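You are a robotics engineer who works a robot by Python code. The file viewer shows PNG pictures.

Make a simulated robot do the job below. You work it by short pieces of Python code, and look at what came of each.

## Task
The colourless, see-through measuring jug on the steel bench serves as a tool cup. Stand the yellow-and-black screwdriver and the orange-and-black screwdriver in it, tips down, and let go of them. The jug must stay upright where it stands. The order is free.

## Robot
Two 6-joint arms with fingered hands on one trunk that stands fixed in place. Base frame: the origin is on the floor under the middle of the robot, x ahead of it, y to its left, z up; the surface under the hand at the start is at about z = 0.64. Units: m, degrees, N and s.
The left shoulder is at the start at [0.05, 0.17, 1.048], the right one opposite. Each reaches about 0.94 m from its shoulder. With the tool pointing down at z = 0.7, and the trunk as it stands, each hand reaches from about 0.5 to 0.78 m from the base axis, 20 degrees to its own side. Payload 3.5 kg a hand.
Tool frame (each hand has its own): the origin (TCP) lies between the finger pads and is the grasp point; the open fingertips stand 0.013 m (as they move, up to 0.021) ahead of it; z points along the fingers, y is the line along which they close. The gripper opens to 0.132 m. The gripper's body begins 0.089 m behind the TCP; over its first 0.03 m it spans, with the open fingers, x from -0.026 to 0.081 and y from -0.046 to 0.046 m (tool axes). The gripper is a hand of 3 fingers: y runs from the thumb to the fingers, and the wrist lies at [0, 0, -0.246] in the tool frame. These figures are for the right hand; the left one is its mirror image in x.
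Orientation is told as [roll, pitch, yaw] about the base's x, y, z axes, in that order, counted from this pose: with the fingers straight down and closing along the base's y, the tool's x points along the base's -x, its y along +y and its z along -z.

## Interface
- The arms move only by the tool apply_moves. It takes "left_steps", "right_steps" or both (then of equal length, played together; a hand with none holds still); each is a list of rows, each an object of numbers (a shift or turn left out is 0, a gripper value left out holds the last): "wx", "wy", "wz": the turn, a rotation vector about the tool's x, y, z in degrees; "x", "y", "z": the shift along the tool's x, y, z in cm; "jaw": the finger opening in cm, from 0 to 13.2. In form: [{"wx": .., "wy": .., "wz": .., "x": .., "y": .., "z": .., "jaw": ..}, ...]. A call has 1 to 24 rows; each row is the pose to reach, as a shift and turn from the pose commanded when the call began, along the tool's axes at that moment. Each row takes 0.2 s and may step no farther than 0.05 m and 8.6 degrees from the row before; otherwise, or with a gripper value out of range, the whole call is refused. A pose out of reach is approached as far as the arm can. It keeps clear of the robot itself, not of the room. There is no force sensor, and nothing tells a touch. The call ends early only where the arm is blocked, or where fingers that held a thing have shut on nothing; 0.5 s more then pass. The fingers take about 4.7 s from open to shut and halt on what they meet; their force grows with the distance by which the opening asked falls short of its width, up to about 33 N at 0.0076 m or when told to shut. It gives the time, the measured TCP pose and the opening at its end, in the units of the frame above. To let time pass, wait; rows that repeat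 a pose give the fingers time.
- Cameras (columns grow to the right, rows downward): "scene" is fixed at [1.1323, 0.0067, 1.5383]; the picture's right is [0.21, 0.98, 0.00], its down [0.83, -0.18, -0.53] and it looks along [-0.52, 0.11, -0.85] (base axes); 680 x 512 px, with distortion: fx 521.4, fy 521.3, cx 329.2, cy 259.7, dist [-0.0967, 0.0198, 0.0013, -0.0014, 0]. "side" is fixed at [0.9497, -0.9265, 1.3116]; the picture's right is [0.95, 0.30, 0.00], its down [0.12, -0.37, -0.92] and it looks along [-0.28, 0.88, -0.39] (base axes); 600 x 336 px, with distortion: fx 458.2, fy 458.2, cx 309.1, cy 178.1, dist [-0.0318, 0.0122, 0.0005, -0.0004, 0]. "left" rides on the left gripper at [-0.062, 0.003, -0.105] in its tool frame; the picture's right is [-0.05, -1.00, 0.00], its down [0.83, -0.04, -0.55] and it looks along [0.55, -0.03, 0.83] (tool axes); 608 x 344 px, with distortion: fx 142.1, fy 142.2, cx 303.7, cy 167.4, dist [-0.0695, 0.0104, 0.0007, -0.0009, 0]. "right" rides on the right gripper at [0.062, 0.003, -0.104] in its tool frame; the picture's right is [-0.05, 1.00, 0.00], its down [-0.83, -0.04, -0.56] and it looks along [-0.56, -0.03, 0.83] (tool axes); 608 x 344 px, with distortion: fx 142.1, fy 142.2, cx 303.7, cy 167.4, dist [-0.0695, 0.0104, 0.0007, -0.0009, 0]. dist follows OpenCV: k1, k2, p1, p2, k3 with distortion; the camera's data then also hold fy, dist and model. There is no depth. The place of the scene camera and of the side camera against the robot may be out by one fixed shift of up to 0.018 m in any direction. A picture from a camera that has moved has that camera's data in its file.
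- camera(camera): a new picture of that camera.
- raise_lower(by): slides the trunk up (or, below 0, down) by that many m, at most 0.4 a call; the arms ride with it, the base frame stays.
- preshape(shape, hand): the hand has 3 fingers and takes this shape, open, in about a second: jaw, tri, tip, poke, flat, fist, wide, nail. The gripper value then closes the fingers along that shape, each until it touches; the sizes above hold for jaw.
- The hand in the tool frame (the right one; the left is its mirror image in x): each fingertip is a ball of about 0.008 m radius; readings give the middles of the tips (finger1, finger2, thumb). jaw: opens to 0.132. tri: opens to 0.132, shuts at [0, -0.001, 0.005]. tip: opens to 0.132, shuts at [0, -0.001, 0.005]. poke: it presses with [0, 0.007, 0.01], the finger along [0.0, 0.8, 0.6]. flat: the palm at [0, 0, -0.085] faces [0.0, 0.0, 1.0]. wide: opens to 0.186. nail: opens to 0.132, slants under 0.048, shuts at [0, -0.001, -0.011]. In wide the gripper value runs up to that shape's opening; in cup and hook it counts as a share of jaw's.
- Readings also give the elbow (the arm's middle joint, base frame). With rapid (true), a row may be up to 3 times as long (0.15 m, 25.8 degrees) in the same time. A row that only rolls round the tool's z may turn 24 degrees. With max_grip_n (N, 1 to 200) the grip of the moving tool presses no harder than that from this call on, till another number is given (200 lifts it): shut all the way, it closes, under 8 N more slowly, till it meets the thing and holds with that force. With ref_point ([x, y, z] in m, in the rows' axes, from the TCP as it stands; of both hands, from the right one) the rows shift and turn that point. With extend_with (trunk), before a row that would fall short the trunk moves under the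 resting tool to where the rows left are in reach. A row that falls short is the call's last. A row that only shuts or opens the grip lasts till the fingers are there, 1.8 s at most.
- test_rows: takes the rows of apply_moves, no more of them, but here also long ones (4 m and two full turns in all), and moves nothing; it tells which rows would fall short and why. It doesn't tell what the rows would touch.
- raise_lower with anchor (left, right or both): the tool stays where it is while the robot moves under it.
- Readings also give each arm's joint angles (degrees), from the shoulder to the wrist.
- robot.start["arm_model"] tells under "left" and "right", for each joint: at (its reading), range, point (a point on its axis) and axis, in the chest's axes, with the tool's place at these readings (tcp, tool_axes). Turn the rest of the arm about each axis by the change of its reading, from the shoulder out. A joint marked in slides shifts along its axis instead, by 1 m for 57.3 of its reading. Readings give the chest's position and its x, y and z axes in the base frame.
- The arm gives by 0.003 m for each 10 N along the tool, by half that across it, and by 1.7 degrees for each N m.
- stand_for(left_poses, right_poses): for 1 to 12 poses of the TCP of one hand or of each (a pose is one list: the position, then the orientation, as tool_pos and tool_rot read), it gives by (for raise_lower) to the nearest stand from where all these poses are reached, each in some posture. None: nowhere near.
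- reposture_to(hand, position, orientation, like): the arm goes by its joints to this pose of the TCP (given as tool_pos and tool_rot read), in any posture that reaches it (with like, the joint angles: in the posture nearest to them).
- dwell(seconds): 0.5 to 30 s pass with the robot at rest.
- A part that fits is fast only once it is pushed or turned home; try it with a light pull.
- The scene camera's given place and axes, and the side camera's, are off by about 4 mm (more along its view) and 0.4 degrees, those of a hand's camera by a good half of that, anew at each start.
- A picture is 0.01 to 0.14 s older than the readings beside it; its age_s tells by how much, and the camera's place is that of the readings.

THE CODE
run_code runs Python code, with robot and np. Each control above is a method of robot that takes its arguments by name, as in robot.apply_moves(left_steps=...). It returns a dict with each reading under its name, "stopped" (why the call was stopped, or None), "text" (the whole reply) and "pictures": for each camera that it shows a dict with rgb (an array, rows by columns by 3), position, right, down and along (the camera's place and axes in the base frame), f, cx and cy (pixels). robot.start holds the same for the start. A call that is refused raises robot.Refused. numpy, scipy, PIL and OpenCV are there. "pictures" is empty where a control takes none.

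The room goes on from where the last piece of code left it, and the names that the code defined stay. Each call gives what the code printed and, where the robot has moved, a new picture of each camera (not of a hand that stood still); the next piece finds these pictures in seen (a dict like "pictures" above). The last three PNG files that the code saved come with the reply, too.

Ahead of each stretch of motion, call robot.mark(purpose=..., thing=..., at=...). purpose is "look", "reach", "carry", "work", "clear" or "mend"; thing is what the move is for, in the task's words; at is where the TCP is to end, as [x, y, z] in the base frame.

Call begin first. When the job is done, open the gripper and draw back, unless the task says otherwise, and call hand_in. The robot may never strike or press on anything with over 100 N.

Request:
begin()

```text
The code runs in /workdir/runs/start0.
t: 0.0
left_tool_pos: [0.5859, 0.3261, 1.0089]
left_tool_rot: [0.0, 0.1, -0.1]
left_gripper_width: 0.1318
left_shape: jaw
left_fingertips: [[-0.0119, 0.0746, 0.0052], [0.012, 0.0736, 0.0053], [-0.0002, -0.0745, 0.0043]]
left_joint angles: [16.3, 110.5, 0.0, 10.0, 0.0, -110.5, 73.7]
left_elbow: [0.4957, 0.2998, 1.2236]
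right_tool_pos: [0.6473, -0.1792, 1.0517]
right_tool_rot: [-0.1, 0.1, 0.0]
right_gripper_width: 0.1321
right_shape: jaw
right_fingertips: [[0.0121, 0.0745, 0.0051], [-0.0115, 0.0739, 0.0051], [0.0004, -0.0746, 0.004]]
right_joint angles: [1.0, 112.9, 0.0, 12.9, 0.0, -112.9, -91.0]
right_elbow: [0.5517, -0.1781, 1.2585]
trunk travel left (down, up): [-0.533, 0.177]
chest position: [0.0012, -0.0009, 1.0478]
chest axes: [[1.0, -0.0002, -0.0011], [0.0002, 1.0, -0.0002], [0.0011, 0.0002, 1.0]]
at 0 s; pictures: scene, right, left, side
```

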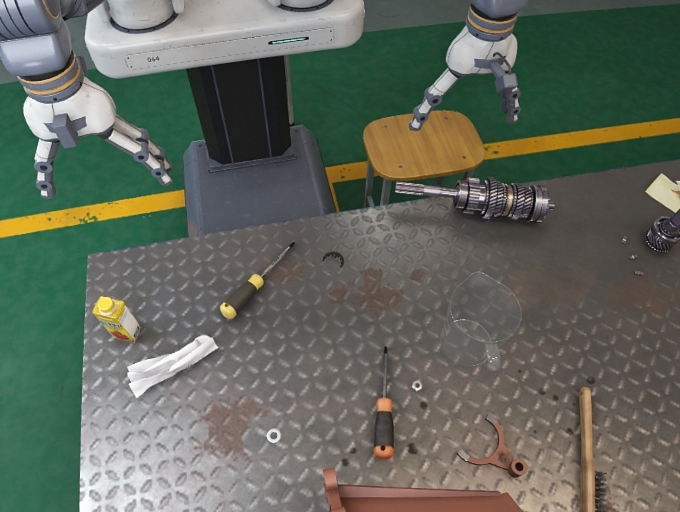

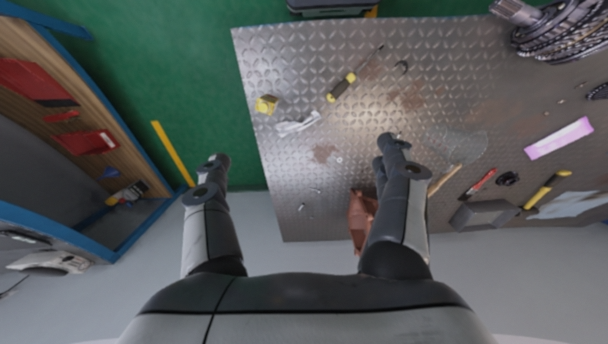

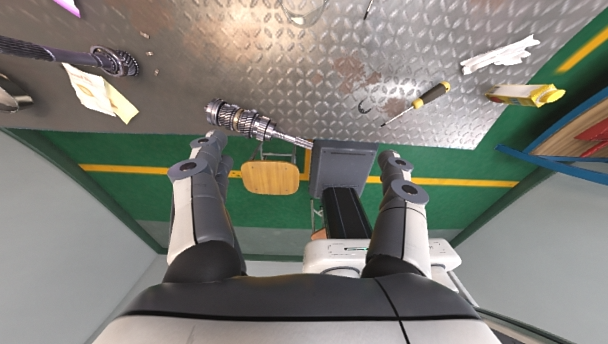

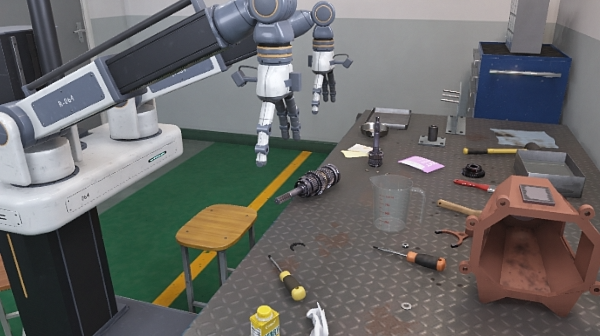

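```python
import cv2, json
from PIL import Image
print(robot.start.keys())
for k,v in robot.start.items():
    if k not in ('pictures',): print(k, v)
P0=robot.start['pictures']
for c,p in P0.items():
    print(c,{k:v for k,v in p.items() if k!='rgb'})
def crop(p,box,s,name):
    im=Image.fromarray(p['rgb']).crop(box)
    im=im.resize((im.width*s,im.height*s),Image.BICUBIC); im.save(name)
crop(P0['scene'],(200,220,540,480),4,'a.png')
crop(P0['side'],(240,150,480,320),5,'b.png')
```

```text
dict_keys(['stopped', 'text', 't', 'left_tool_pos', 'left_tool_rot', 'left_gripper_width', 'left_shape', 'left_fingertips', 'left_joint angles', 'left_elbow', 'right_tool_pos', 'right_tool_rot', 'right_gripper_width', 'right_shape', 'right_fingertips', 'right_joint angles', 'right_elbow', 'trunk travel left (down, up)', 'chest position', 'chest axes', 'pictures', 'arm_model'])
stopped None
text t: 0.0
left_tool_pos: [0.5859, 0.3261, 1.0089]
left_tool_rot: [0.0, 0.1, -0.1]
left_gripper_width: 0.1318
left_shape: jaw
left_fingertips: [[-0.0119, 0.0746, 0.0052], [0.012, 0.0736, 0.0053], [-0.0002, -0.0745, 0.0043]]
left_joint angles: [16.3, 110.5, 0.0, 10.0, 0.0, -110.5, 73.7]
left_elbow: [0.4957, 0.2998, 1.2236]
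right_tool_pos: [0.6473, -0.1792, 1.0517]
right_tool_rot: [-0.1, 0.1, 0.0]
right_gripper_width: 0.1321
right_shape: jaw
right_fingertips: [[0.0121, 0.0745, 0.0051], [-0.0115, 0.0739, 0.0051], [0.0004, -0.0746, 0.004]]
right_joint angles: [1.0, 112.9, 0.0, 12.9, 0.0, -112.9, -91.0]
right_elbow: [0.5517, -0.1781, 1.2585]
trunk travel left (down, up): [-0.533, 0.177]
chest position: [0.0012, -0.0009, 1.0478]
chest axes: [[1.0, -0.0002, -0.0011], [0.0002, 1.0, -0.0002], [0.0011, 0.0002, 1.0]]
t 0.0
left_tool_pos [0.5859, 0.3261, 1.0089]
left_tool_rot [0.0, 0.1, -0.1]
left_gripper_width 0.1318
left_shape jaw
left_fingertips [[-0.0119, 0.0746, 0.0052], [0.012, 0.0736, 0.0053], [-0.0002, -0.0745, 0.0043]]
left_joint angles [16.3, 110.5, 0.0, 10.0, 0.0, -110.5, 73.7]
left_elbow [0.4957, 0.2998, 1.2236]
right_tool_pos [0.6473, -0.1792, 1.0517]
right_tool_rot [-0.1, 0.1, 0.0]
right_gripper_width 0.1321
right_shape jaw
right_fingertips [[0.0121, 0.0745, 0.0051], [-0.0115, 0.0739, 0.0051], [0.0004, -0.0746, 0.004]]
right_joint angles [1.0, 112.9, 0.0, 12.9, 0.0, -112.9, -91.0]
right_elbow [0.5517, -0.1781, 1.2585]
trunk travel left (down, up) [-0.533, 0.177]
chest position [0.0012, -0.0009, 1.0478]
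chest axes [[1.0, -0.0002, -0.0011], [0.0002, 1.0, -0.0002], [0.0011, 0.0002, 1.0]]
arm_model {'left': {'at': [16.3, 110.55, 0.0, 10.02, 0.0, -110.54, 73.69], 'range': [[-107.0, 107.0], [38.0, 138.0], [0.0, 0.0], [0.0, 16.0], [-164.0, 164.0], [-115.0, 115.0], [-172.0, 172.0]], 'point': [[0.049, 0.1698, -0.1292], [0.0489, 0.1698, 0.0008], [0.3184, 0.2486, 0.1064], [0.4935, 0.2998, 0.175], [0.4935, 0.2998, 0.175], [0.5833, 0.3261, 0.2102], [0.5834, 0.3261, 0.1452]], 'axis': [[-0.0011, -0.0002, 1.0], [0.2807, -0.9598, 0.0001], [0.0, 0.0, 0.0], [0.8984, 0.2628, 0.352], [-0.8984, -0.2628, -0.352], [0.2807, -0.9598, 0.0001], [-0.0011, -0.0002, 1.0]], 'slides': [False, False, False, True, False, False, False], 'tcp': [0.5836, 0.3262, -0.0361], 'tool_axes': [[-1.0, 0.0002, -0.0011], [0.0002, 1.0, 0.0002], [0.0011, 0.0002, -1.0]]}, 'right': {'at': [0.96, 112.92, 0.0, 12.92, 0.0, -112.92, -90.95], 'range': [[-107.0, 107.0], [38.0, 138.0], [0.0, 0.0], [0.0, 16.0], [-164.0, 164.0], [-115.0, 115.0], [-172.0, 172.0]], 'point': [[0.049, -0.1702, -0.1292], [0.0489, -0.1702, 0.0008], [0.325, -0.1749, 0.1179], [0.5511, -0.1787, 0.2138], [0.5511, -0.1787, 0.2138], [0.6431, -0.1802, 0.2528], [0.6432, -0.1802, 0.1878]], 'axis': [[0.0011, 0.0002, -1.0], [-0.0168, -0.9999, -0.0002], [0.0, 0.0, 0.0], [0.9205, -0.0155, 0.3905], [0.9205, -0.0155, 0.3905], [-0.0168, -0.9999, -0.0002], [0.0011, 0.0001, -1.0]], 'slides': [False, False, False, True, False, False, False], 'tcp': [0.6434, -0.1802, 0.0065], 'tool_axes': [[-1.0, 0.0002, -0.0011], [0.0002, 1.0, 0.0001], [0.0011, 0.0001, -1.0]]}}
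scene {'position': array([1.1323, 0.0067, 1.5383]), 'right': array([0.207 , 0.9783, 0.    ]), 'down': array([ 0.8287, -0.1754, -0.5315]), 'along': array([-0.52 ,  0.11 , -0.847]), 'f': 521.4, 'cx': 329.2, 'cy': 259.7, 'fy': 521.3, 'dist': array([-0.0967,  0.0198,  0.0013, -0.0014,  0.    ]), 'model': 'radial', 'age_s': 0.035}
right {'position': array([ 0.5841, -0.1775,  1.1568]), 'right': array([0.0539, 0.9985, 0.0012]), 'down': array([ 0.831 , -0.0455,  0.5544]), 'along': array([ 0.5537, -0.0289, -0.8323]), 'f': 142.1, 'cx': 303.7, 'cy': 167.4, 'fy': 142.2, 'dist': array([-0.0695,  0.0104,  0.0007, -0.0009,  0.    ]), 'model': 'radial', 'age_s': 0.019}
left {'position': array([0.647 , 0.3285, 1.1139]), 'right': array([ 0.0525, -0.9987,  0.0013]), 'down': array([-0.8304, -0.043 ,  0.5554]), 'along': array([-0.5546, -0.0302, -0.8315]), 'f': 142.1, 'cx': 303.7, 'cy': 167.4, 'fy': 142.2, 'dist': array([-0.0695,  0.0104,  0.0007, -0.0009,  0.    ]), 'model': 'radial', 'age_s': 0.041}
side {'position': array([ 0.9497, -0.9265,  1.3116]), 'right': array([0.9531, 0.3028, 0.    ]), 'down': array([ 0.1168, -0.3678, -0.9226]), 'along': array([-0.2793,  0.8792, -0.3859]), 'f': 458.2, 'cx': 309.1, 'cy': 178.1, 'fy': 458.2, 'dist': array([-0.0318,  0.0122,  0.0005, -0.0004,  0.    ]), 'model': 'radial', 'age_s': 0.092}
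at 0 s; pictures: a.png, b.png
```

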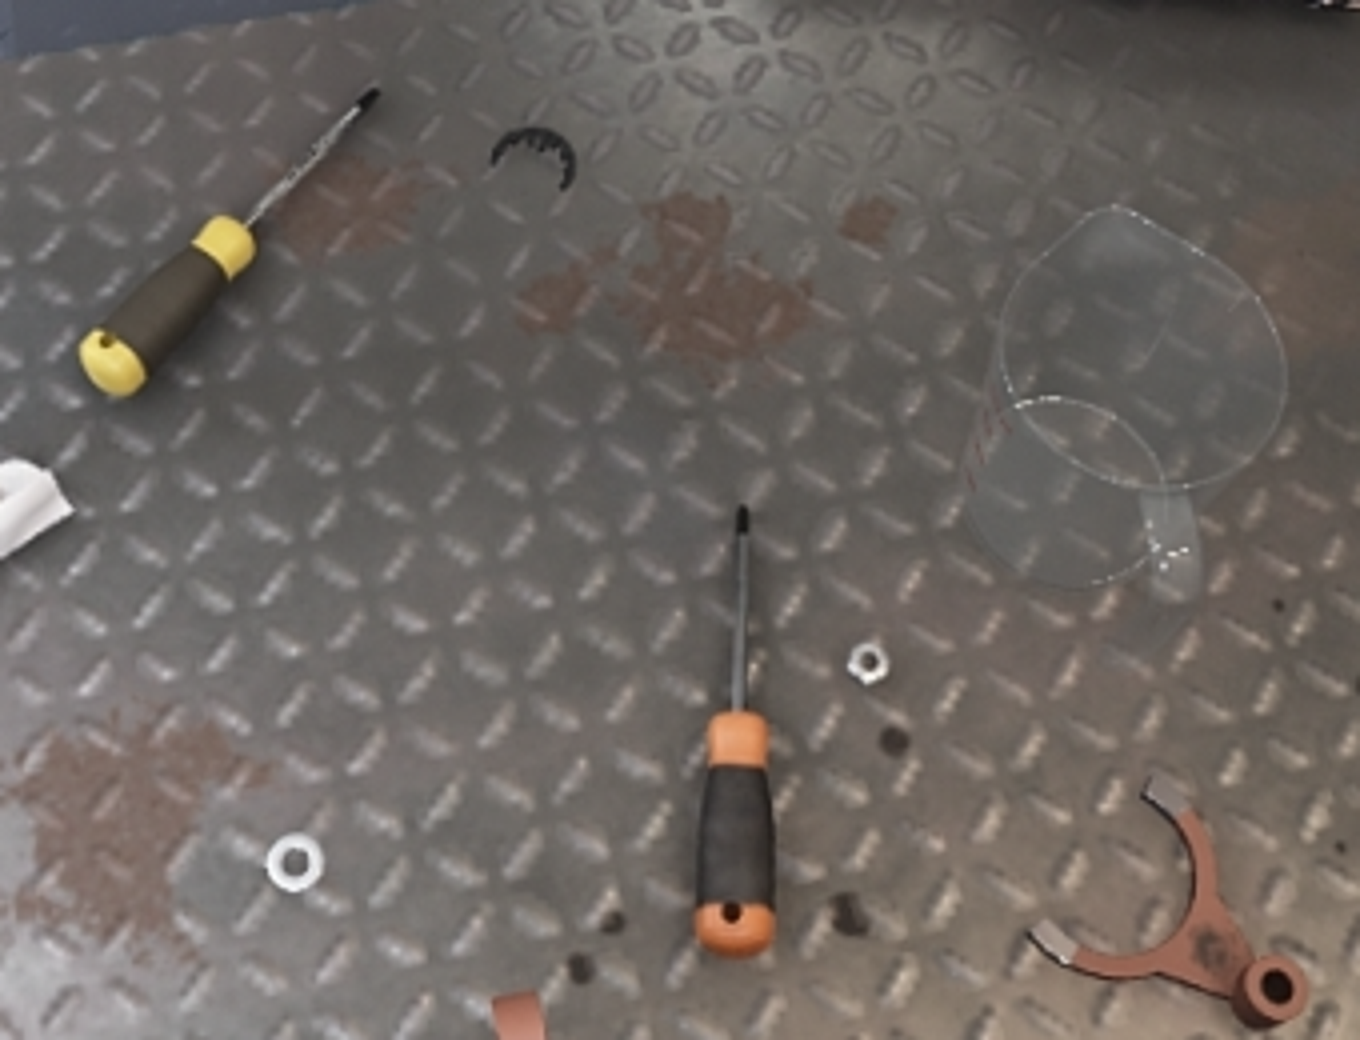

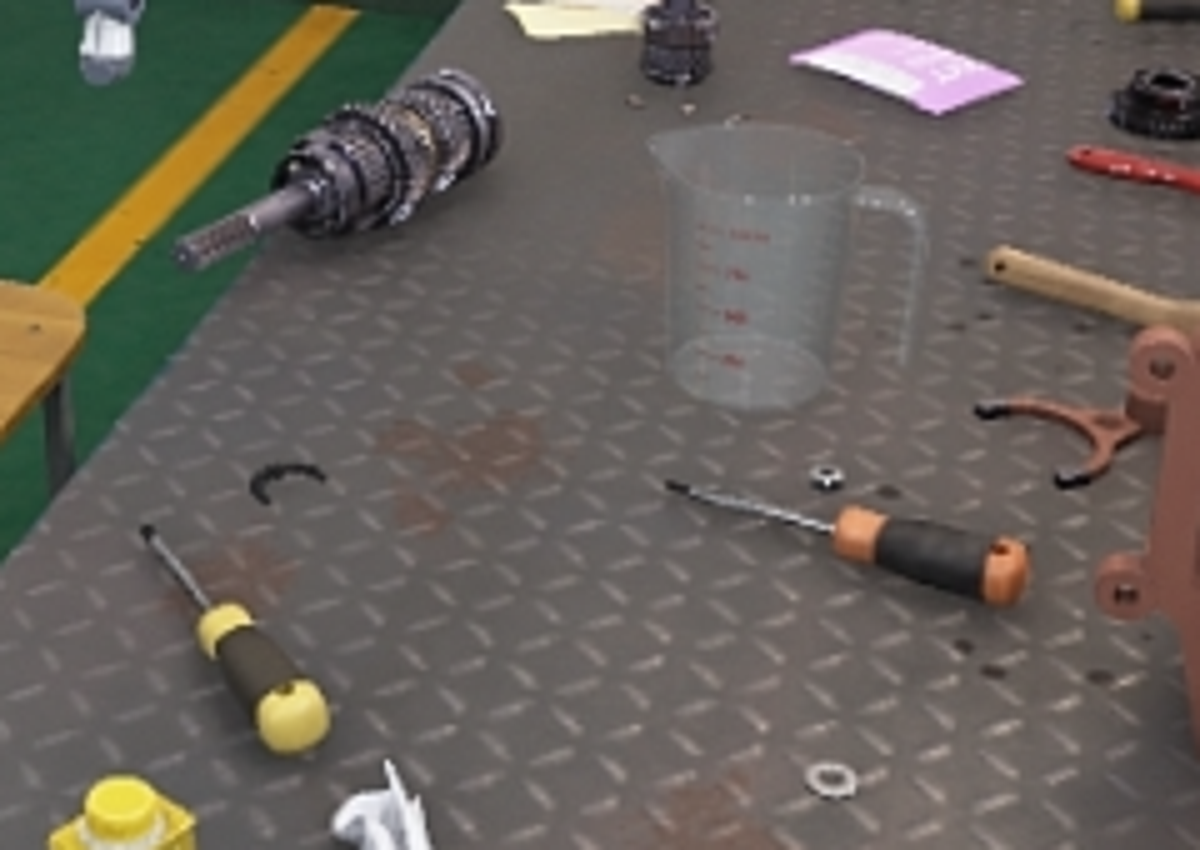

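```python
from scipy.spatial.transform import Rotation as Rot
from scipy.optimize import least_squares
np.set_printoptions(precision=4,suppress=True)
def KD(p): return np.array([[p['f'],0,p['cx']],[0,p['fy'],p['cy']],[0,0,1.]]), np.array(p['dist'],float)
def CR(p): return np.array([p['right'],p['down'],p['along']],float)
def ray(p,uv):
    K,D=KD(p)
    n=cv2.undistortPointsIter(np.array([[uv]],float),K,D,None,None,(3,100,1e-9))[0,0]
    d=CR(p).T@np.array([n[0],n[1],1]); return np.array(p['position'],float), d/np.linalg.norm(d)
def proj(p,X):
    X=np.atleast_2d(np.array(X,float)); K,D=KD(p)
    c=(X-p['position'])@CR(p).T
    return cv2.projectPoints(c,np.zeros(3),np.zeros(3),K,D)[0][:,0]
def onz(p,uv,z):
    o,d=ray(p,uv); return o+d*(z-o[2])/d[2]
def tri(*obs):
    A=np.zeros((3,3));b=np.zeros(3);rs=[ray(p,uv) for p,uv in obs]
    for o,d in rs:
        M=np.eye(3)-np.outer(d,d);A+=M;b+=M@o
    X=np.linalg.solve(A,b)
    return X,[round(float(np.linalg.norm(np.cross(X-o,d))),4) for o,d in rs]
def A(u,v): return (200+(u+.5)/4-.5,220+(v+.5)/4-.5)
def B(u,v): return (240+(u+.5)/5-.5,150+(v+.5)/5-.5)
S,D_=P0['scene'],P0['side']
pts={'ytip':((377,90),(143,526)),'yneck':((243,228),(213,611)),'yend':((103,378),(300,730)),'yhole':((105,341),(286,688)),
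'otip':((743,506),(666,484)),'oneck':((738,714),(838,529)),'oend':((735,945),(1022,575)),'ohole':((732,911),(1001,549)),
'washer':((295,862),(831,779)),'nut':((868,661),(827,475)),'jugbot':((1066,492),(750,371)),'spout':((1113,206),(651,143)),
'fork1':((1152,782),(978,410)),'fork2':((1036,930),(1058,480))}
for k,(a,b) in pts.items(): print(k,*tri((S,A(*a)),(D_,B(*b))))
crop(P0['right'],(240,20,520,220),5,'a.png')
crop(P0['left'],(240,0,520,150),5,'b.png')
crop(P0['scene'],(425,260,535,385),10,'c.png')
```

```text
ytip [0.5197 0.0607 0.6362] [0.0009, 0.0009]
yneck [ 0.5924 -0.019   0.6467] [0.0026, 0.0026]
yend [ 0.663  -0.0959  0.6467] [0.0005, 0.0005]
yhole [ 0.6542 -0.0908  0.6652] [0.0, 0.0]
otip [0.7849 0.1865 0.6385] [0.0013, 0.0013]
oneck [0.8825 0.1575 0.6455] [0.0004, 0.0004]
oend [0.9786 0.1302 0.6525] [0.0001, 0.0001]
ohole [0.9671 0.1307 0.6655] [0.0005, 0.0005]
washer [ 0.9029 -0.0419  0.6349] [0.0003, 0.0003]
nut [0.8697 0.2214 0.6401] [0.0006, 0.0006]
jugbot [0.8098 0.3371 0.6368] [0.0012, 0.0012]
spout [0.7378 0.3519 0.7742] [0.0009, 0.0009]
fork1 [0.9478 0.3285 0.6372] [0.0016, 0.0016]
fork2 [0.9962 0.258  0.638 ] [0.0019, 0.0019]
at 0 s; pictures: a.png, b.png, c.png
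```

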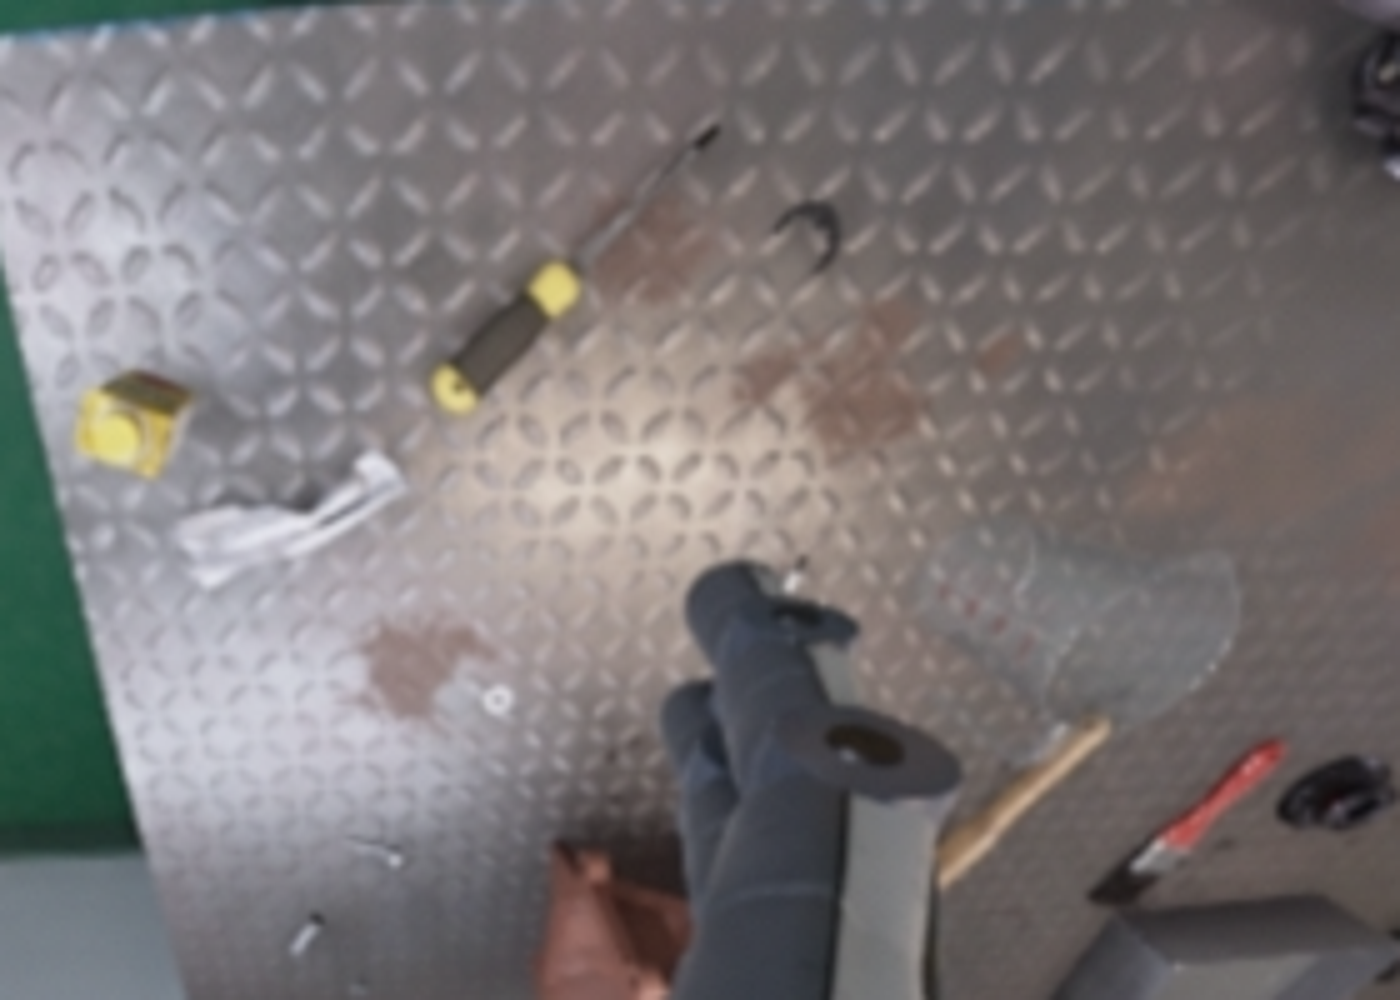

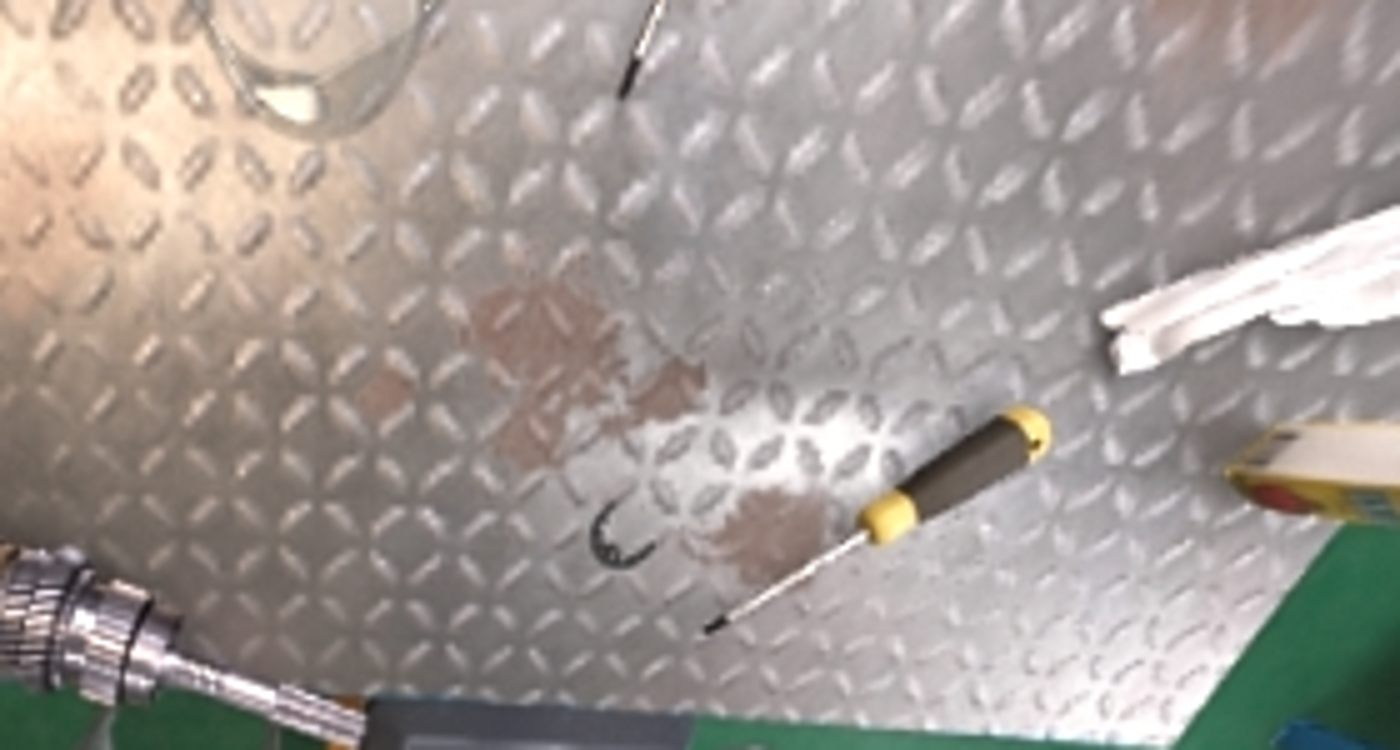

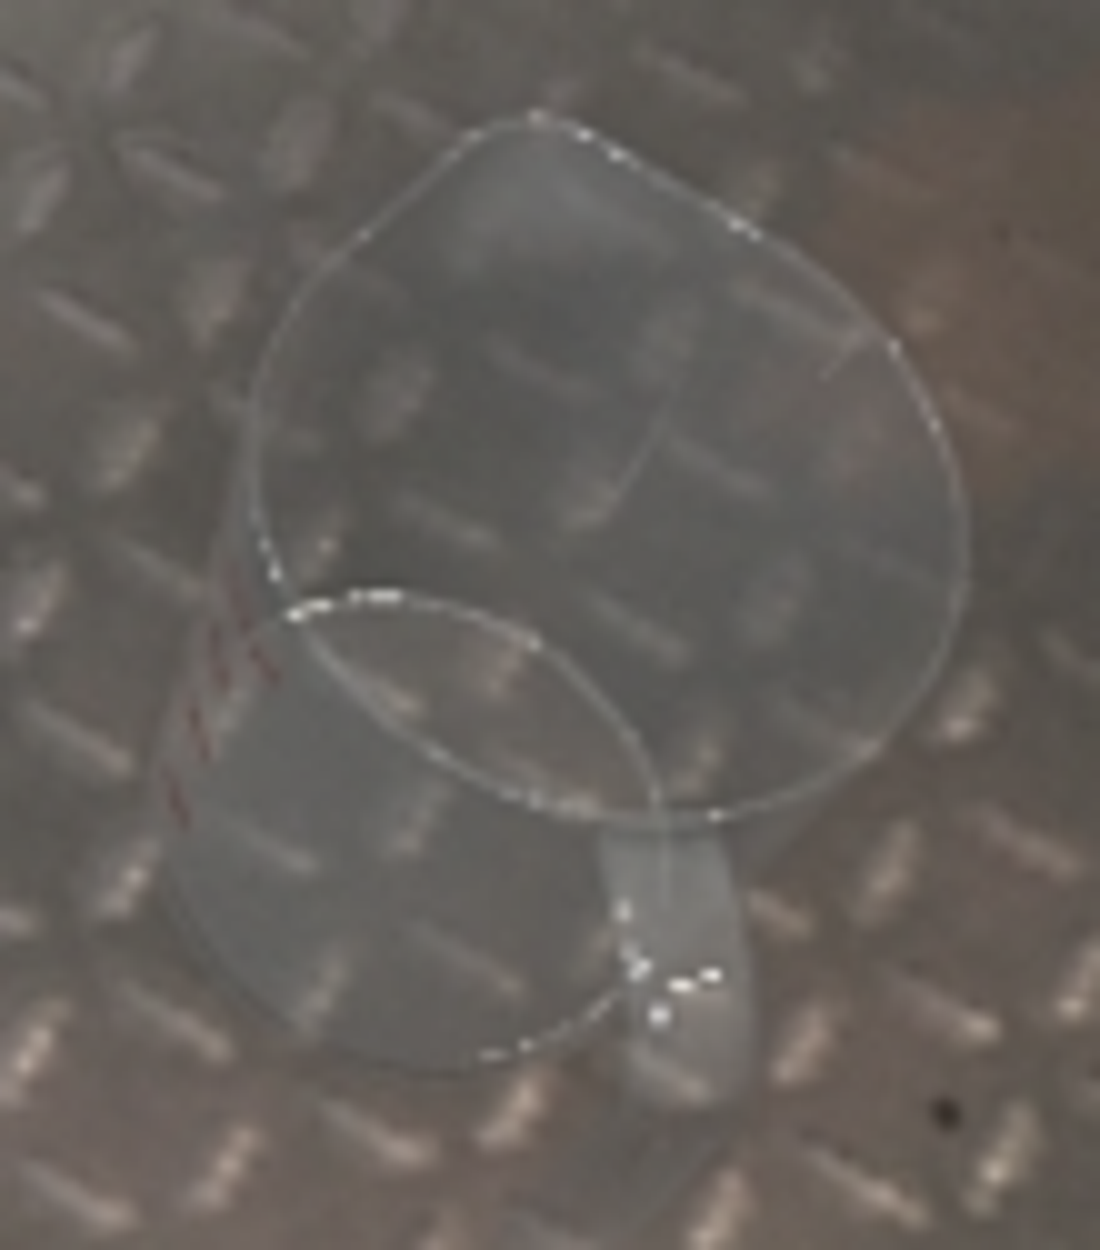

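```python
def mk(x0,y0,s): return lambda u,v:(x0+(u+.5)/s-.5,y0+(v+.5)/s-.5)
Rr=mk(240,20,5);Ll=mk(240,0,5);C=mk(425,260,10)
hr={'ytip':(719,128),'yneck':(574,268),'yhole':(456,386),'washer':(497,699),'otip':(803,557)}
hl={'ytip':(703,632),'yneck':(868,535),'yhole':(1036,443),'otip':(622,98),'spout':(318,138)}
for k in ['ytip','yneck','yhole','otip']:
    print(k,*tri((P0['right'],Rr(*hr[k])),(P0['left'],Ll(*hl[k]))))
X0={k:tri((S,A(*a)),(D_,B(*b)))[0] for k,(a,b) in pts.items()}
def res(s):
    r=[]
    for k in hr: r+=list(proj(P0['right'],X0[k]+s)[0]-Rr(*hr[k]))
    for k in hl: r+=list(proj(P0['left'],X0[k]+s)[0]-Ll(*hl[k]))
    return np.array(r)
f=least_squares(res,np.zeros(3));print(f.x,f.fun)
rim=[(262,370),(252,480),(275,575),(330,665),(430,752),(535,800),(715,816),(870,750),(945,650),(967,540),(937,428),(893,345)]
bot=[(295,613),(380,596),(535,643),(625,730),(660,810),(605,1005),(490,1056),(300,1040),(200,945)]
def circ(P):
    f=least_squares(lambda c:np.linalg.norm(P[:,:2]-c[:2],axis=1)-c[2],[*P[:,:2].mean(0),.05]);return f.x,np.abs(f.fun).max()
for z in (0.77,0.775,0.78): print(z,circ(np.array([onz(S,C(*u),z) for u in rim])))
print(circ(np.array([onz(S,C(*u),0.638) for u in bot])))
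# robot fingertips in the fixed cameras
def Rtool(rpy): return Rot.from_euler('xyz',rpy,degrees=True).as_matrix()@np.diag([-1,1,-1.])
ims=[]
for cam in ('scene','side'):
    im=cv2.resize(P0[cam]['rgb'],None,fx=4,fy=4,interpolation=cv2.INTER_CUBIC)
    for h in('left','right'):
        T=np.array(robot.start[h+'_tool_pos']);R=Rtool(robot.start[h+'_tool_rot'])
        for t in robot.start[h+'_fingertips']:
            u=proj(P0[cam],T+R@t)[0]; cv2.circle(im,tuple(int(round(x)) for x in (u+.5)*4-.5),3,(255,0,0),-1)
    ims.append(im)
Image.fromarray(np.hstack([ims[0][400:850,80:750],ims[0][200:650,1550:2200]])).save('a.png')
Image.fromarray(ims[1][250:720,950:1450]).resize((1000,940),Image.BICUBIC).save('b.png')
crop(P0['side'],(420,150,600,336),5,'c.png')
```

```text
ytip [0.5149 0.0586 0.6421] [0.0012, 0.0012]
yneck [ 0.5866 -0.0227  0.6534] [0.0027, 0.0027]
yhole [ 0.6491 -0.0945  0.6666] [0.0022, 0.0022]
otip [0.78   0.1849 0.6415] [0.001, 0.001]
[-0.0083 -0.0078  0.0014] [-2.6028 -0.6532 -1.9932  0.1283 -1.3612 -0.293  -1.5214 -0.554  -1.6167
 -0.6811  0.5352  1.0192 -0.6109  1.4553  0.152   2.135   1.7225  2.7793
 -6.1987 -4.3498]
0.77 (array([0.8073, 0.3403, 0.0597]), np.float64(0.0005302631271224198))
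0.775 (array([0.8094, 0.3381, 0.0593]), np.float64(0.000526812241241903))
0.78 (array([0.8115, 0.3359, 0.0589]), np.float64(0.000523361355343463))
(array([0.8106, 0.3353, 0.0478]), np.float64(0.0016974914947771105))
at 0 s; pictures: a.png, b.png, c.png
```

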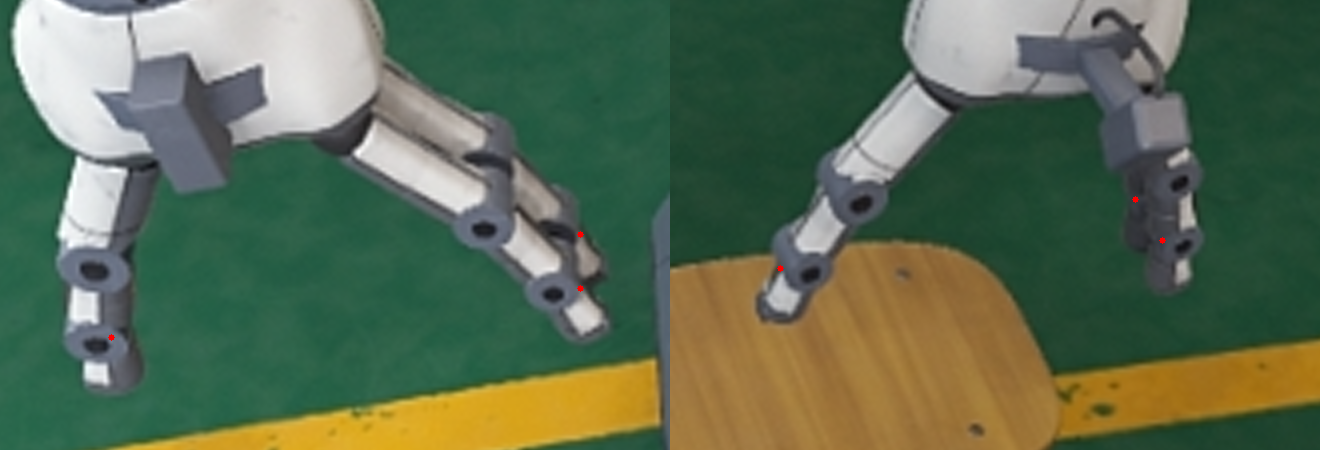

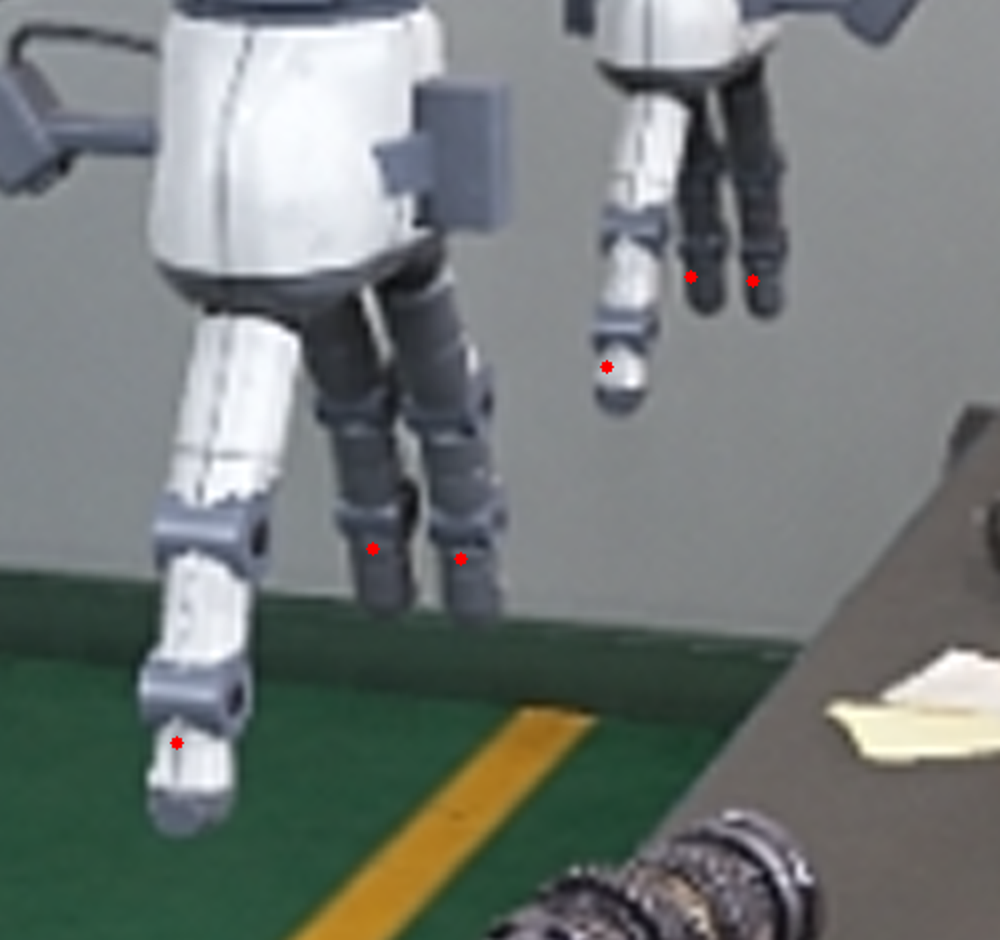

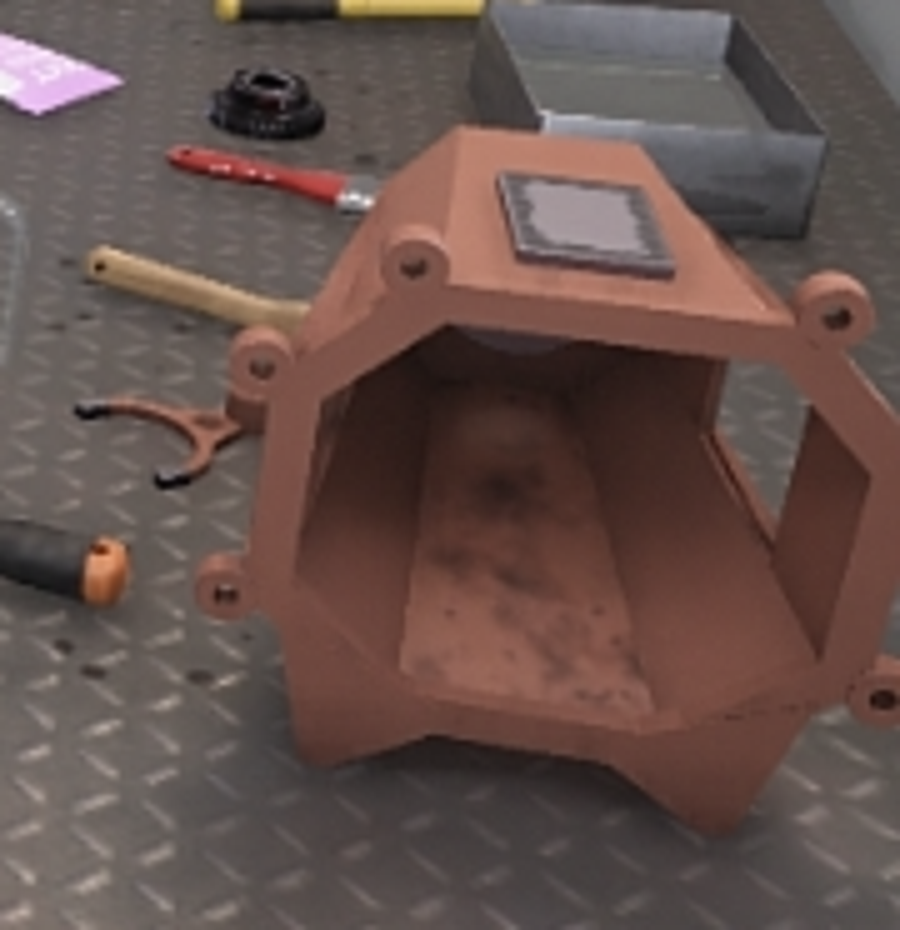

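```python
s1=mk(20,100,4); s2=lambda u,v:mk(1550/4,50,4)(u-670,v); sd=mk(950/4,250/4,8)
obs={('right',2):(s1(115,368),sd(190,795)),('right',1):(s1(586,316),sd(473,595)),('right',0):(s1(586,262),sd(386,585)),
('left',2):(s2(783,302),sd(620,388)),('left',0):(s2(1168,273),sd(765,298)),('left',1):(s2(1143,232),sd(704,294))}
for (h,i),(a,b) in obs.items():
    T=np.array(robot.start[h+'_tool_pos'])+Rtool(robot.start[h+'_tool_rot'])@robot.start[h+'_fingertips'][i]
    X,e=tri((S,a),(D_,b)); print(h,i,T-X,e)
print('stool',tri((S,(423,142)),(D_,(217,224))))
print('circlip',onz(S,(333,259),.636),'gear end',tri((S,(397,187)),(D_,(277,200))))
print('led',tri((S,(288,41)),(D_,(157,156))))
print('housing lug',tri((S,(329,474)),(D_,(471,221))),tri((S,(329,474)),(D_,(464,267))))
AM=robot.start['arm_model']
def fk(h,q,chest):
    m=AM[h];R=np.eye(3);t=np.zeros(3)
    for i in range(7):
        d=q[i]-m['at'][i];a=np.array(m['axis'][i]);p=np.array(m['point'][i])
        if np.linalg.norm(a)<.5: continue
        if m['slides'][i]: Ri=np.eye(3);ti=a*d/57.3
        else: Ri=Rot.from_rotvec(a*np.radians(d)).as_matrix();ti=p-Ri@p
        t=t+R@ti;R=R@Ri
    return R@np.array(m['tcp'])+t+chest,R@np.array(m['tool_axes']).T
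def ik(h,P,R,chest,q0):
    idx=[0,1,3,4,5,6]
    def f(x):
        q=np.zeros(7);q[idx]=x;p,r=fk(h,q,chest)
        return np.r_[(p-P)*5,Rot.from_matrix(r@R.T).as_rotvec()]
    s=least_squares(f,np.array(q0)[idx]);q=np.zeros(7);q[idx]=s.x;return q
def un(v): v=np.array(v,float);return v/np.linalg.norm(v)
def Rtilt(yaw,t): return Rtool([0,-t,yaw])
for dz in (0,-.1,-.15,-.2):
    ch=np.array([0.001,-0.001,1.048+dz])
    for t in (35,40,45,50):
        print(dz,t,[ik('left',np.array([x,.15,.66]),Rtilt(-16,t),ch,AM['left']['at'])[3].round(1) for x in (.89,.905,.92,.935)])
crop(S,(360,335,410,470),10,'a.png');crop(S,(210,235,305,330),12,'b.png')
```

```text
right 2 [-0.0038  0.0029  0.0103] [0.0002, 0.0002]
right 1 [-0.0035  0.0007  0.009 ] [0.0002, 0.0002]
right 0 [-0.0038  0.0004  0.0089] [0.0001, 0.0001]
left 2 [-0.0067  0.      0.0084] [0.0019, 0.0019]
left 0 [-0.0061 -0.002   0.0085] [0.0021, 0.0021]
left 1 [-0.0061 -0.0028  0.0086] [0.0022, 0.0022]
stool (array([0.1086, 0.5059, 0.4336]), [0.0014, 0.0014])
circlip [0.5783 0.1318 0.636 ] gear end (array([0.4557, 0.2974, 0.6839]), [0.0024, 0.0024])
led (array([0.1563, 0.1232, 0.8609]), [0.0011, 0.0011])
housing lug (array([1.0189, 0.0306, 0.8368]), [0.0011, 0.0011]) (array([1.0096, 0.0329, 0.7185]), [0.0111, 0.0111])
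0 35 [np.float64(17.7), np.float64(18.5), np.float64(19.4), np.float64(20.2)]
0 40 [np.float64(17.0), np.float64(17.8), np.float64(18.7), np.float64(19.5)]
0 45 [np.float64(16.4), np.float64(17.2), np.float64(18.1), np.float64(18.9)]
0 50 [np.float64(16.0), np.float64(16.8), np.float64(17.6), np.float64(18.4)]
-0.1 35 [np.float64(16.6), np.float64(17.5), np.float64(18.3), np.float64(19.2)]
-0.1 40 [np.float64(15.8), np.float64(16.6), np.float64(17.5), np.float64(18.3)]
-0.1 45 [np.float64(15.1), np.float64(15.9), np.float64(16.8), np.float64(17.6)]
-0.1 50 [np.float64(14.5), np.float64(15.3), np.float64(16.1), np.float64(17.0)]
-0.15 35 [np.float64(16.4), np.float64(17.2), np.float64(18.1), np.float64(18.9)]
-0.15 40 [np.float64(15.5), np.float64(16.3), np.float64(17.2), np.float64(18.0)]
-0.15 45 [np.float64(14.7), np.float64(15.5), np.float64(16.4), np.float64(17.3)]
-0.15 50 [np.float64(14.0), np.float64(14.9), np.float64(15.7), np.float64(16.6)]
-0.2 35 [np.float64(16.3), np.float64(17.2), np.float64(18.0), np.float64(18.9)]
-0.2 40 [np.float64(15.4), np.float64(16.2), np.float64(17.1), np.float64(18.0)]
-0.2 45 [np.float64(14.5), np.float64(15.4), np.float64(16.2), np.float64(17.1)]
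-0.2 50 [np.float64(13.8), np.float64(14.6), np.float64(15.5), np.float64(16.3)]
at 0 s; pictures: a.png, b.png
```

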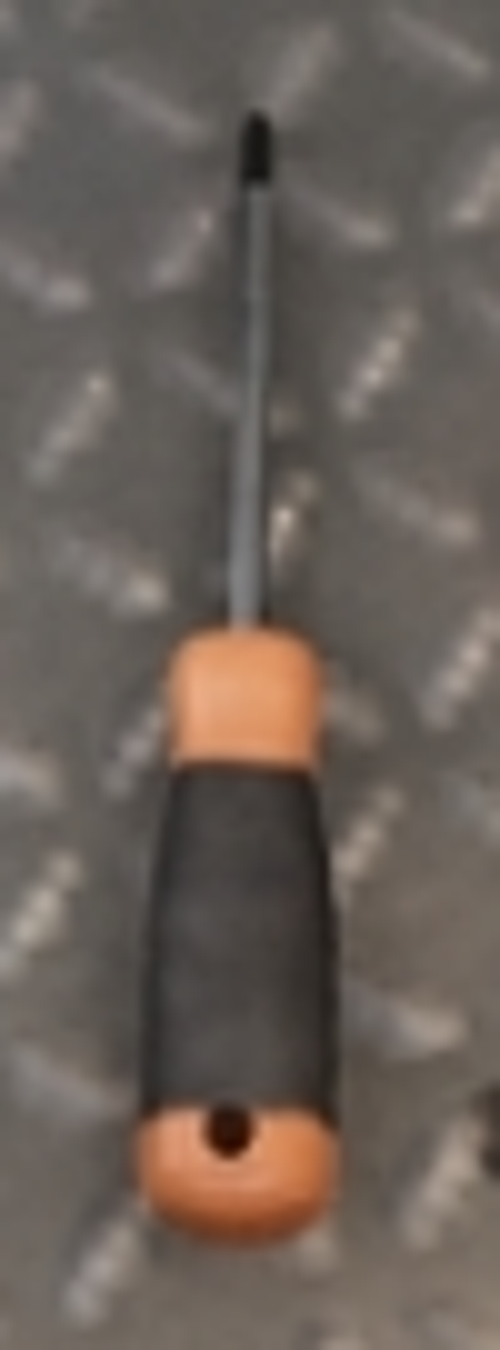

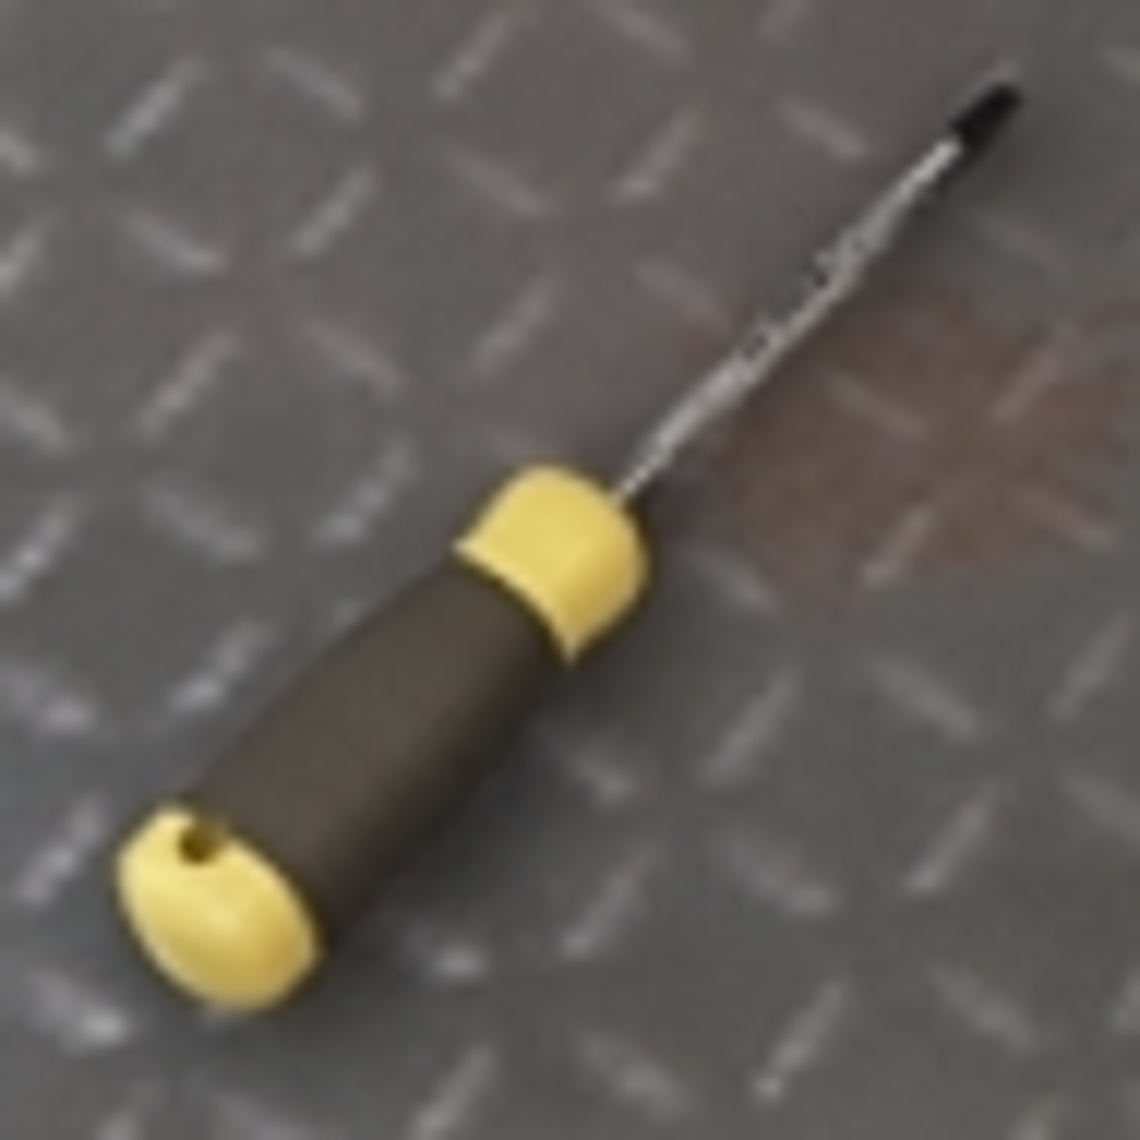

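```python
from scipy.spatial.transform import Slerp
from math import comb
OFF=np.array([-.005,-.002,.007]); ZB=0.641
state={k:v for k,v in robot.start.items()}
def pose(h): return np.array(state[h+'_tool_pos']),Rtool(state[h+'_tool_rot'])
def upd(r,hs=('left','right')):
    state.update({k:v for k,v in r.items() if k!='pictures'})
    print('t',r['t'],'stopped',r['stopped'],'chest',r['chest position'])
    for h in hs: print(h,r[h+'_tool_pos'],r[h+'_tool_rot'],r[h+'_gripper_width'],r[h+'_fingertips'],r[h+'_joint angles'])
    return r
def bez(Ps,u):
    n=len(Ps)-1;return sum(comb(n,i)*u**i*(1-u)**(n-i)*np.array(p,float) for i,p in enumerate(Ps))
def ss(u,a=0,b=1):
    x=np.clip((u-a)/(b-a),0,1);return x*x*(3-2*x)
def slerp(R0,R1,u): return R0@Rot.from_rotvec(Rot.from_matrix(R0.T@R1).as_rotvec()*u).as_matrix()
def sample(fn,v=.035,w=7.,nmin=3):
    us=np.linspace(0,1,301);ps=[fn(u) for u in us]
    c=np.r_[0,np.cumsum([max(np.linalg.norm(b[0]-a[0])/v,np.degrees(Rot.from_matrix(a[1].T@b[1]).magnitude())/w,1e-9) for a,b in zip(ps,ps[1:])])]
    n=nmin
    while True:
        k=np.arange(n);sp=np.minimum(1,np.minimum(k+1,n-k)/3.)
        if sp.sum()>=c[-1]:break
        n+=1
    return [fn(u) for u in np.interp(np.cumsum(sp)/sp.sum()*c[-1],c,us)]
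def rows(h,path,jaw=None):
    P,R=pose(h);out=[]
    for i,(p,r) in enumerate(path):
        d=R.T@(p-P)*100;w=np.degrees(Rot.from_matrix(R.T@r).as_rotvec())
        row=dict(zip(('x','y','z','wx','wy','wz'),[round(float(x),3) for x in np.r_[d,w]]))
        if jaw is not None: row['jaw']=float(jaw[i] if np.ndim(jaw) else jaw)
        out.append(row)
    return out
def chk(h,path,every=2,chest=None,q=None):
    q=state[h+'_joint angles'] if q is None else q
    for i,(p,r) in enumerate(path):
        q=ik(h,p,r,np.array(state['chest position']) if chest is None else chest,q)
        if i%every==0 or i==len(path)-1: print(i,p,q.round(1))
    return q
J=np.array([.810,.337,.634])+OFF
otip=np.array([.780,.1845,ZB+.003]); oa=un([np.cos(np.radians(-16.3)),np.sin(np.radians(-16.3)),.08])
ch=np.array([0.001,-0.001,.898])
Rg=Rtilt(-16.3,48); G=otip+oa*.145; G[2]=ZB+.0195; G=G-Rg[:,2]*.012
q=chk('left',[(G,Rg),(np.array([.725,.16,.664]),Rtilt(-16,-5)),(np.array([.755,.345,.98]),Rtilt(-20,72)),(np.array([.76,.345,.81]),Rtilt(-20,65))],1,ch)
for yw in (-47,133):
    R0=Rtilt(yw,0);R1=Rtilt(45,70)@Rot.from_euler('z',0 if yw<0 else 180,degrees=True).as_matrix()
    q0=np.array(state['right_joint angles']);q0[6]+=yw
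    print(yw,np.degrees(Rot.from_matrix(R0.T@R1).magnitude()))
    chk('right',[(bez([(.64,-.078,.664),(.64,-.078,.95),(.8,.28,.99)],u),slerp(R0,R1,u)) for u in np.linspace(0,1,6)]+[(np.array([.8,.29,.815]),R1)],1,ch,q0)
```

```text
0 [0.9102 0.1464 0.6685] [  2.4  84.5   0.   15.4  21.7 -40.2  60.3]
1 [0.725 0.16  0.664] [ -1.2  90.8   0.   15.8  -1.3 -95.7  75.1]
2 [0.755 0.345 0.98 ] [ 27.8 105.9   0.    8.6  56.1 -58.1  32.9]
3 [0.76  0.345 0.81 ] [ 26.8  91.5   0.    8.1  56.3 -52.5  23.3]
-47 110.63466040315261
0 [ 0.64  -0.078  0.664] [ -9.   91.    0.   10.2   0.  -91.1 -34. ]
1 [ 0.6464 -0.0637  0.7686] [-10.6 101.2   0.    7.5  -1.  -85.9 -48.4]
2 [ 0.6656 -0.0207  0.8534] [-13.4 108.1   0.    6.6   1.  -77.7 -62.1]
3 [0.6976 0.0509 0.9186] [-17.2 110.7   0.    7.3   5.4 -66.2 -76.2]
4 [0.7424 0.1511 0.9642] [-21.6 109.2   0.    9.8  13.3 -52.4 -93.7]
5 [0.8  0.28 0.99] [ -26.1  105.     0.    14.7   28.5  -39.7 -119.3]
6 [0.8   0.29  0.815] [ -26.9   90.     0.    13.6   40.5  -26.8 -133.7]
133 110.63466040315264
0 [ 0.64  -0.078  0.664] [ -9.   91.    0.   10.2   0.  -91.1 146. ]
1 [ 0.6464 -0.0637  0.7686] [-10.6 101.2   0.    7.5  -1.  -85.9 131.6]
2 [ 0.6656 -0.0207  0.8534] [-13.4 108.1   0.    6.6   1.  -77.7 117.9]
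3 [0.6976 0.0509 0.9186] [-17.2 110.7   0.    7.3   5.4 -66.2 103.8]
4 [0.7424 0.1511 0.9642] [-21.6 109.2   0.    9.8  13.3 -52.4  86.3]
5 [0.8  0.28 0.99] [-26.1 105.    0.   14.7  28.5 -39.7  60.7]
6 [0.8   0.29  0.815] [-26.9  90.    0.   13.6  40.5 -26.8  46.3]
at 0 s; pictures: none, as the robot has not moved
```

```python
pre=G+np.array([-.035,.010,.055])
robot.mark(purpose='reach',thing='orange-and-black screwdriver',at=G.round(4).tolist())
upd(robot.raise_lower(by=-0.15))
P,R=pose('left')
path=sample(lambda u:(bez([P,(.73,.17,.85),pre],u),slerp(R,Rg,u)),v=.03)
chk('left',path)
rw=rows('left',path,np.linspace(12.6,5.6,len(path)))
t=robot.test_rows(left_steps=rw+rows('left',[(G,Rg)]));print(t['text'])
```

```text
t 2.4 stopped None chest [0.001, -0.0007, 0.8965]
left [0.5868, 0.3268, 0.8596] [0.0, 0.1, -0.1] 0.1318 [[-0.0119, 0.0746, 0.0052], [0.012, 0.0736, 0.0053], [-0.0002, -0.0745, 0.0043]] [16.2, 110.6, 0.0, 10.1, 0.0, -110.6, 73.7]
right [0.6451, -0.18, 0.9017] [-0.1, 0.1, 0.0] 0.1321 [[0.0121, 0.0745, 0.0051], [-0.0115, 0.0739, 0.0051], [0.0004, -0.0746, 0.004]] [0.9, 113.0, 0.0, 12.9, 0.0, -113.0, -90.9]
0 [0.5933 0.3197 0.8591] [  15.7  110.3    0.    10.2    0.4 -109.5   74. ]
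2 [0.6271 0.2855 0.8546] [  12.4  109.7    0.    10.2    2.5 -103.5   76.1]
4 [0.6699 0.248  0.8442] [  9.1 108.    0.   10.2   4.6 -95.   77.3]
6 [0.7149 0.2155 0.8278] [  6.4 105.3   0.   10.4   6.5 -85.   77.2]
8 [0.7612 0.1893 0.805 ] [  4.5 101.6   0.   10.8   8.8 -73.8  75.6]
10 [0.8077 0.1705 0.7761] [  3.5  97.    0.   11.5  12.  -62.   72. ]
12 [0.8531 0.1593 0.7421] [  3.3  91.8   0.   12.5  17.1 -50.4  65.8]
14 [0.8752 0.1564 0.7235] [  3.4  89.1   0.   13.2  20.8 -44.9  61.4]
every row is in reach
left fingertips at the last pose, as now bent (base frame): [[0.941, 0.214, 0.675], [0.925, 0.219, 0.658], [0.891, 0.074, 0.667]]
at 2 s; pictures: scene, right, left, side
```

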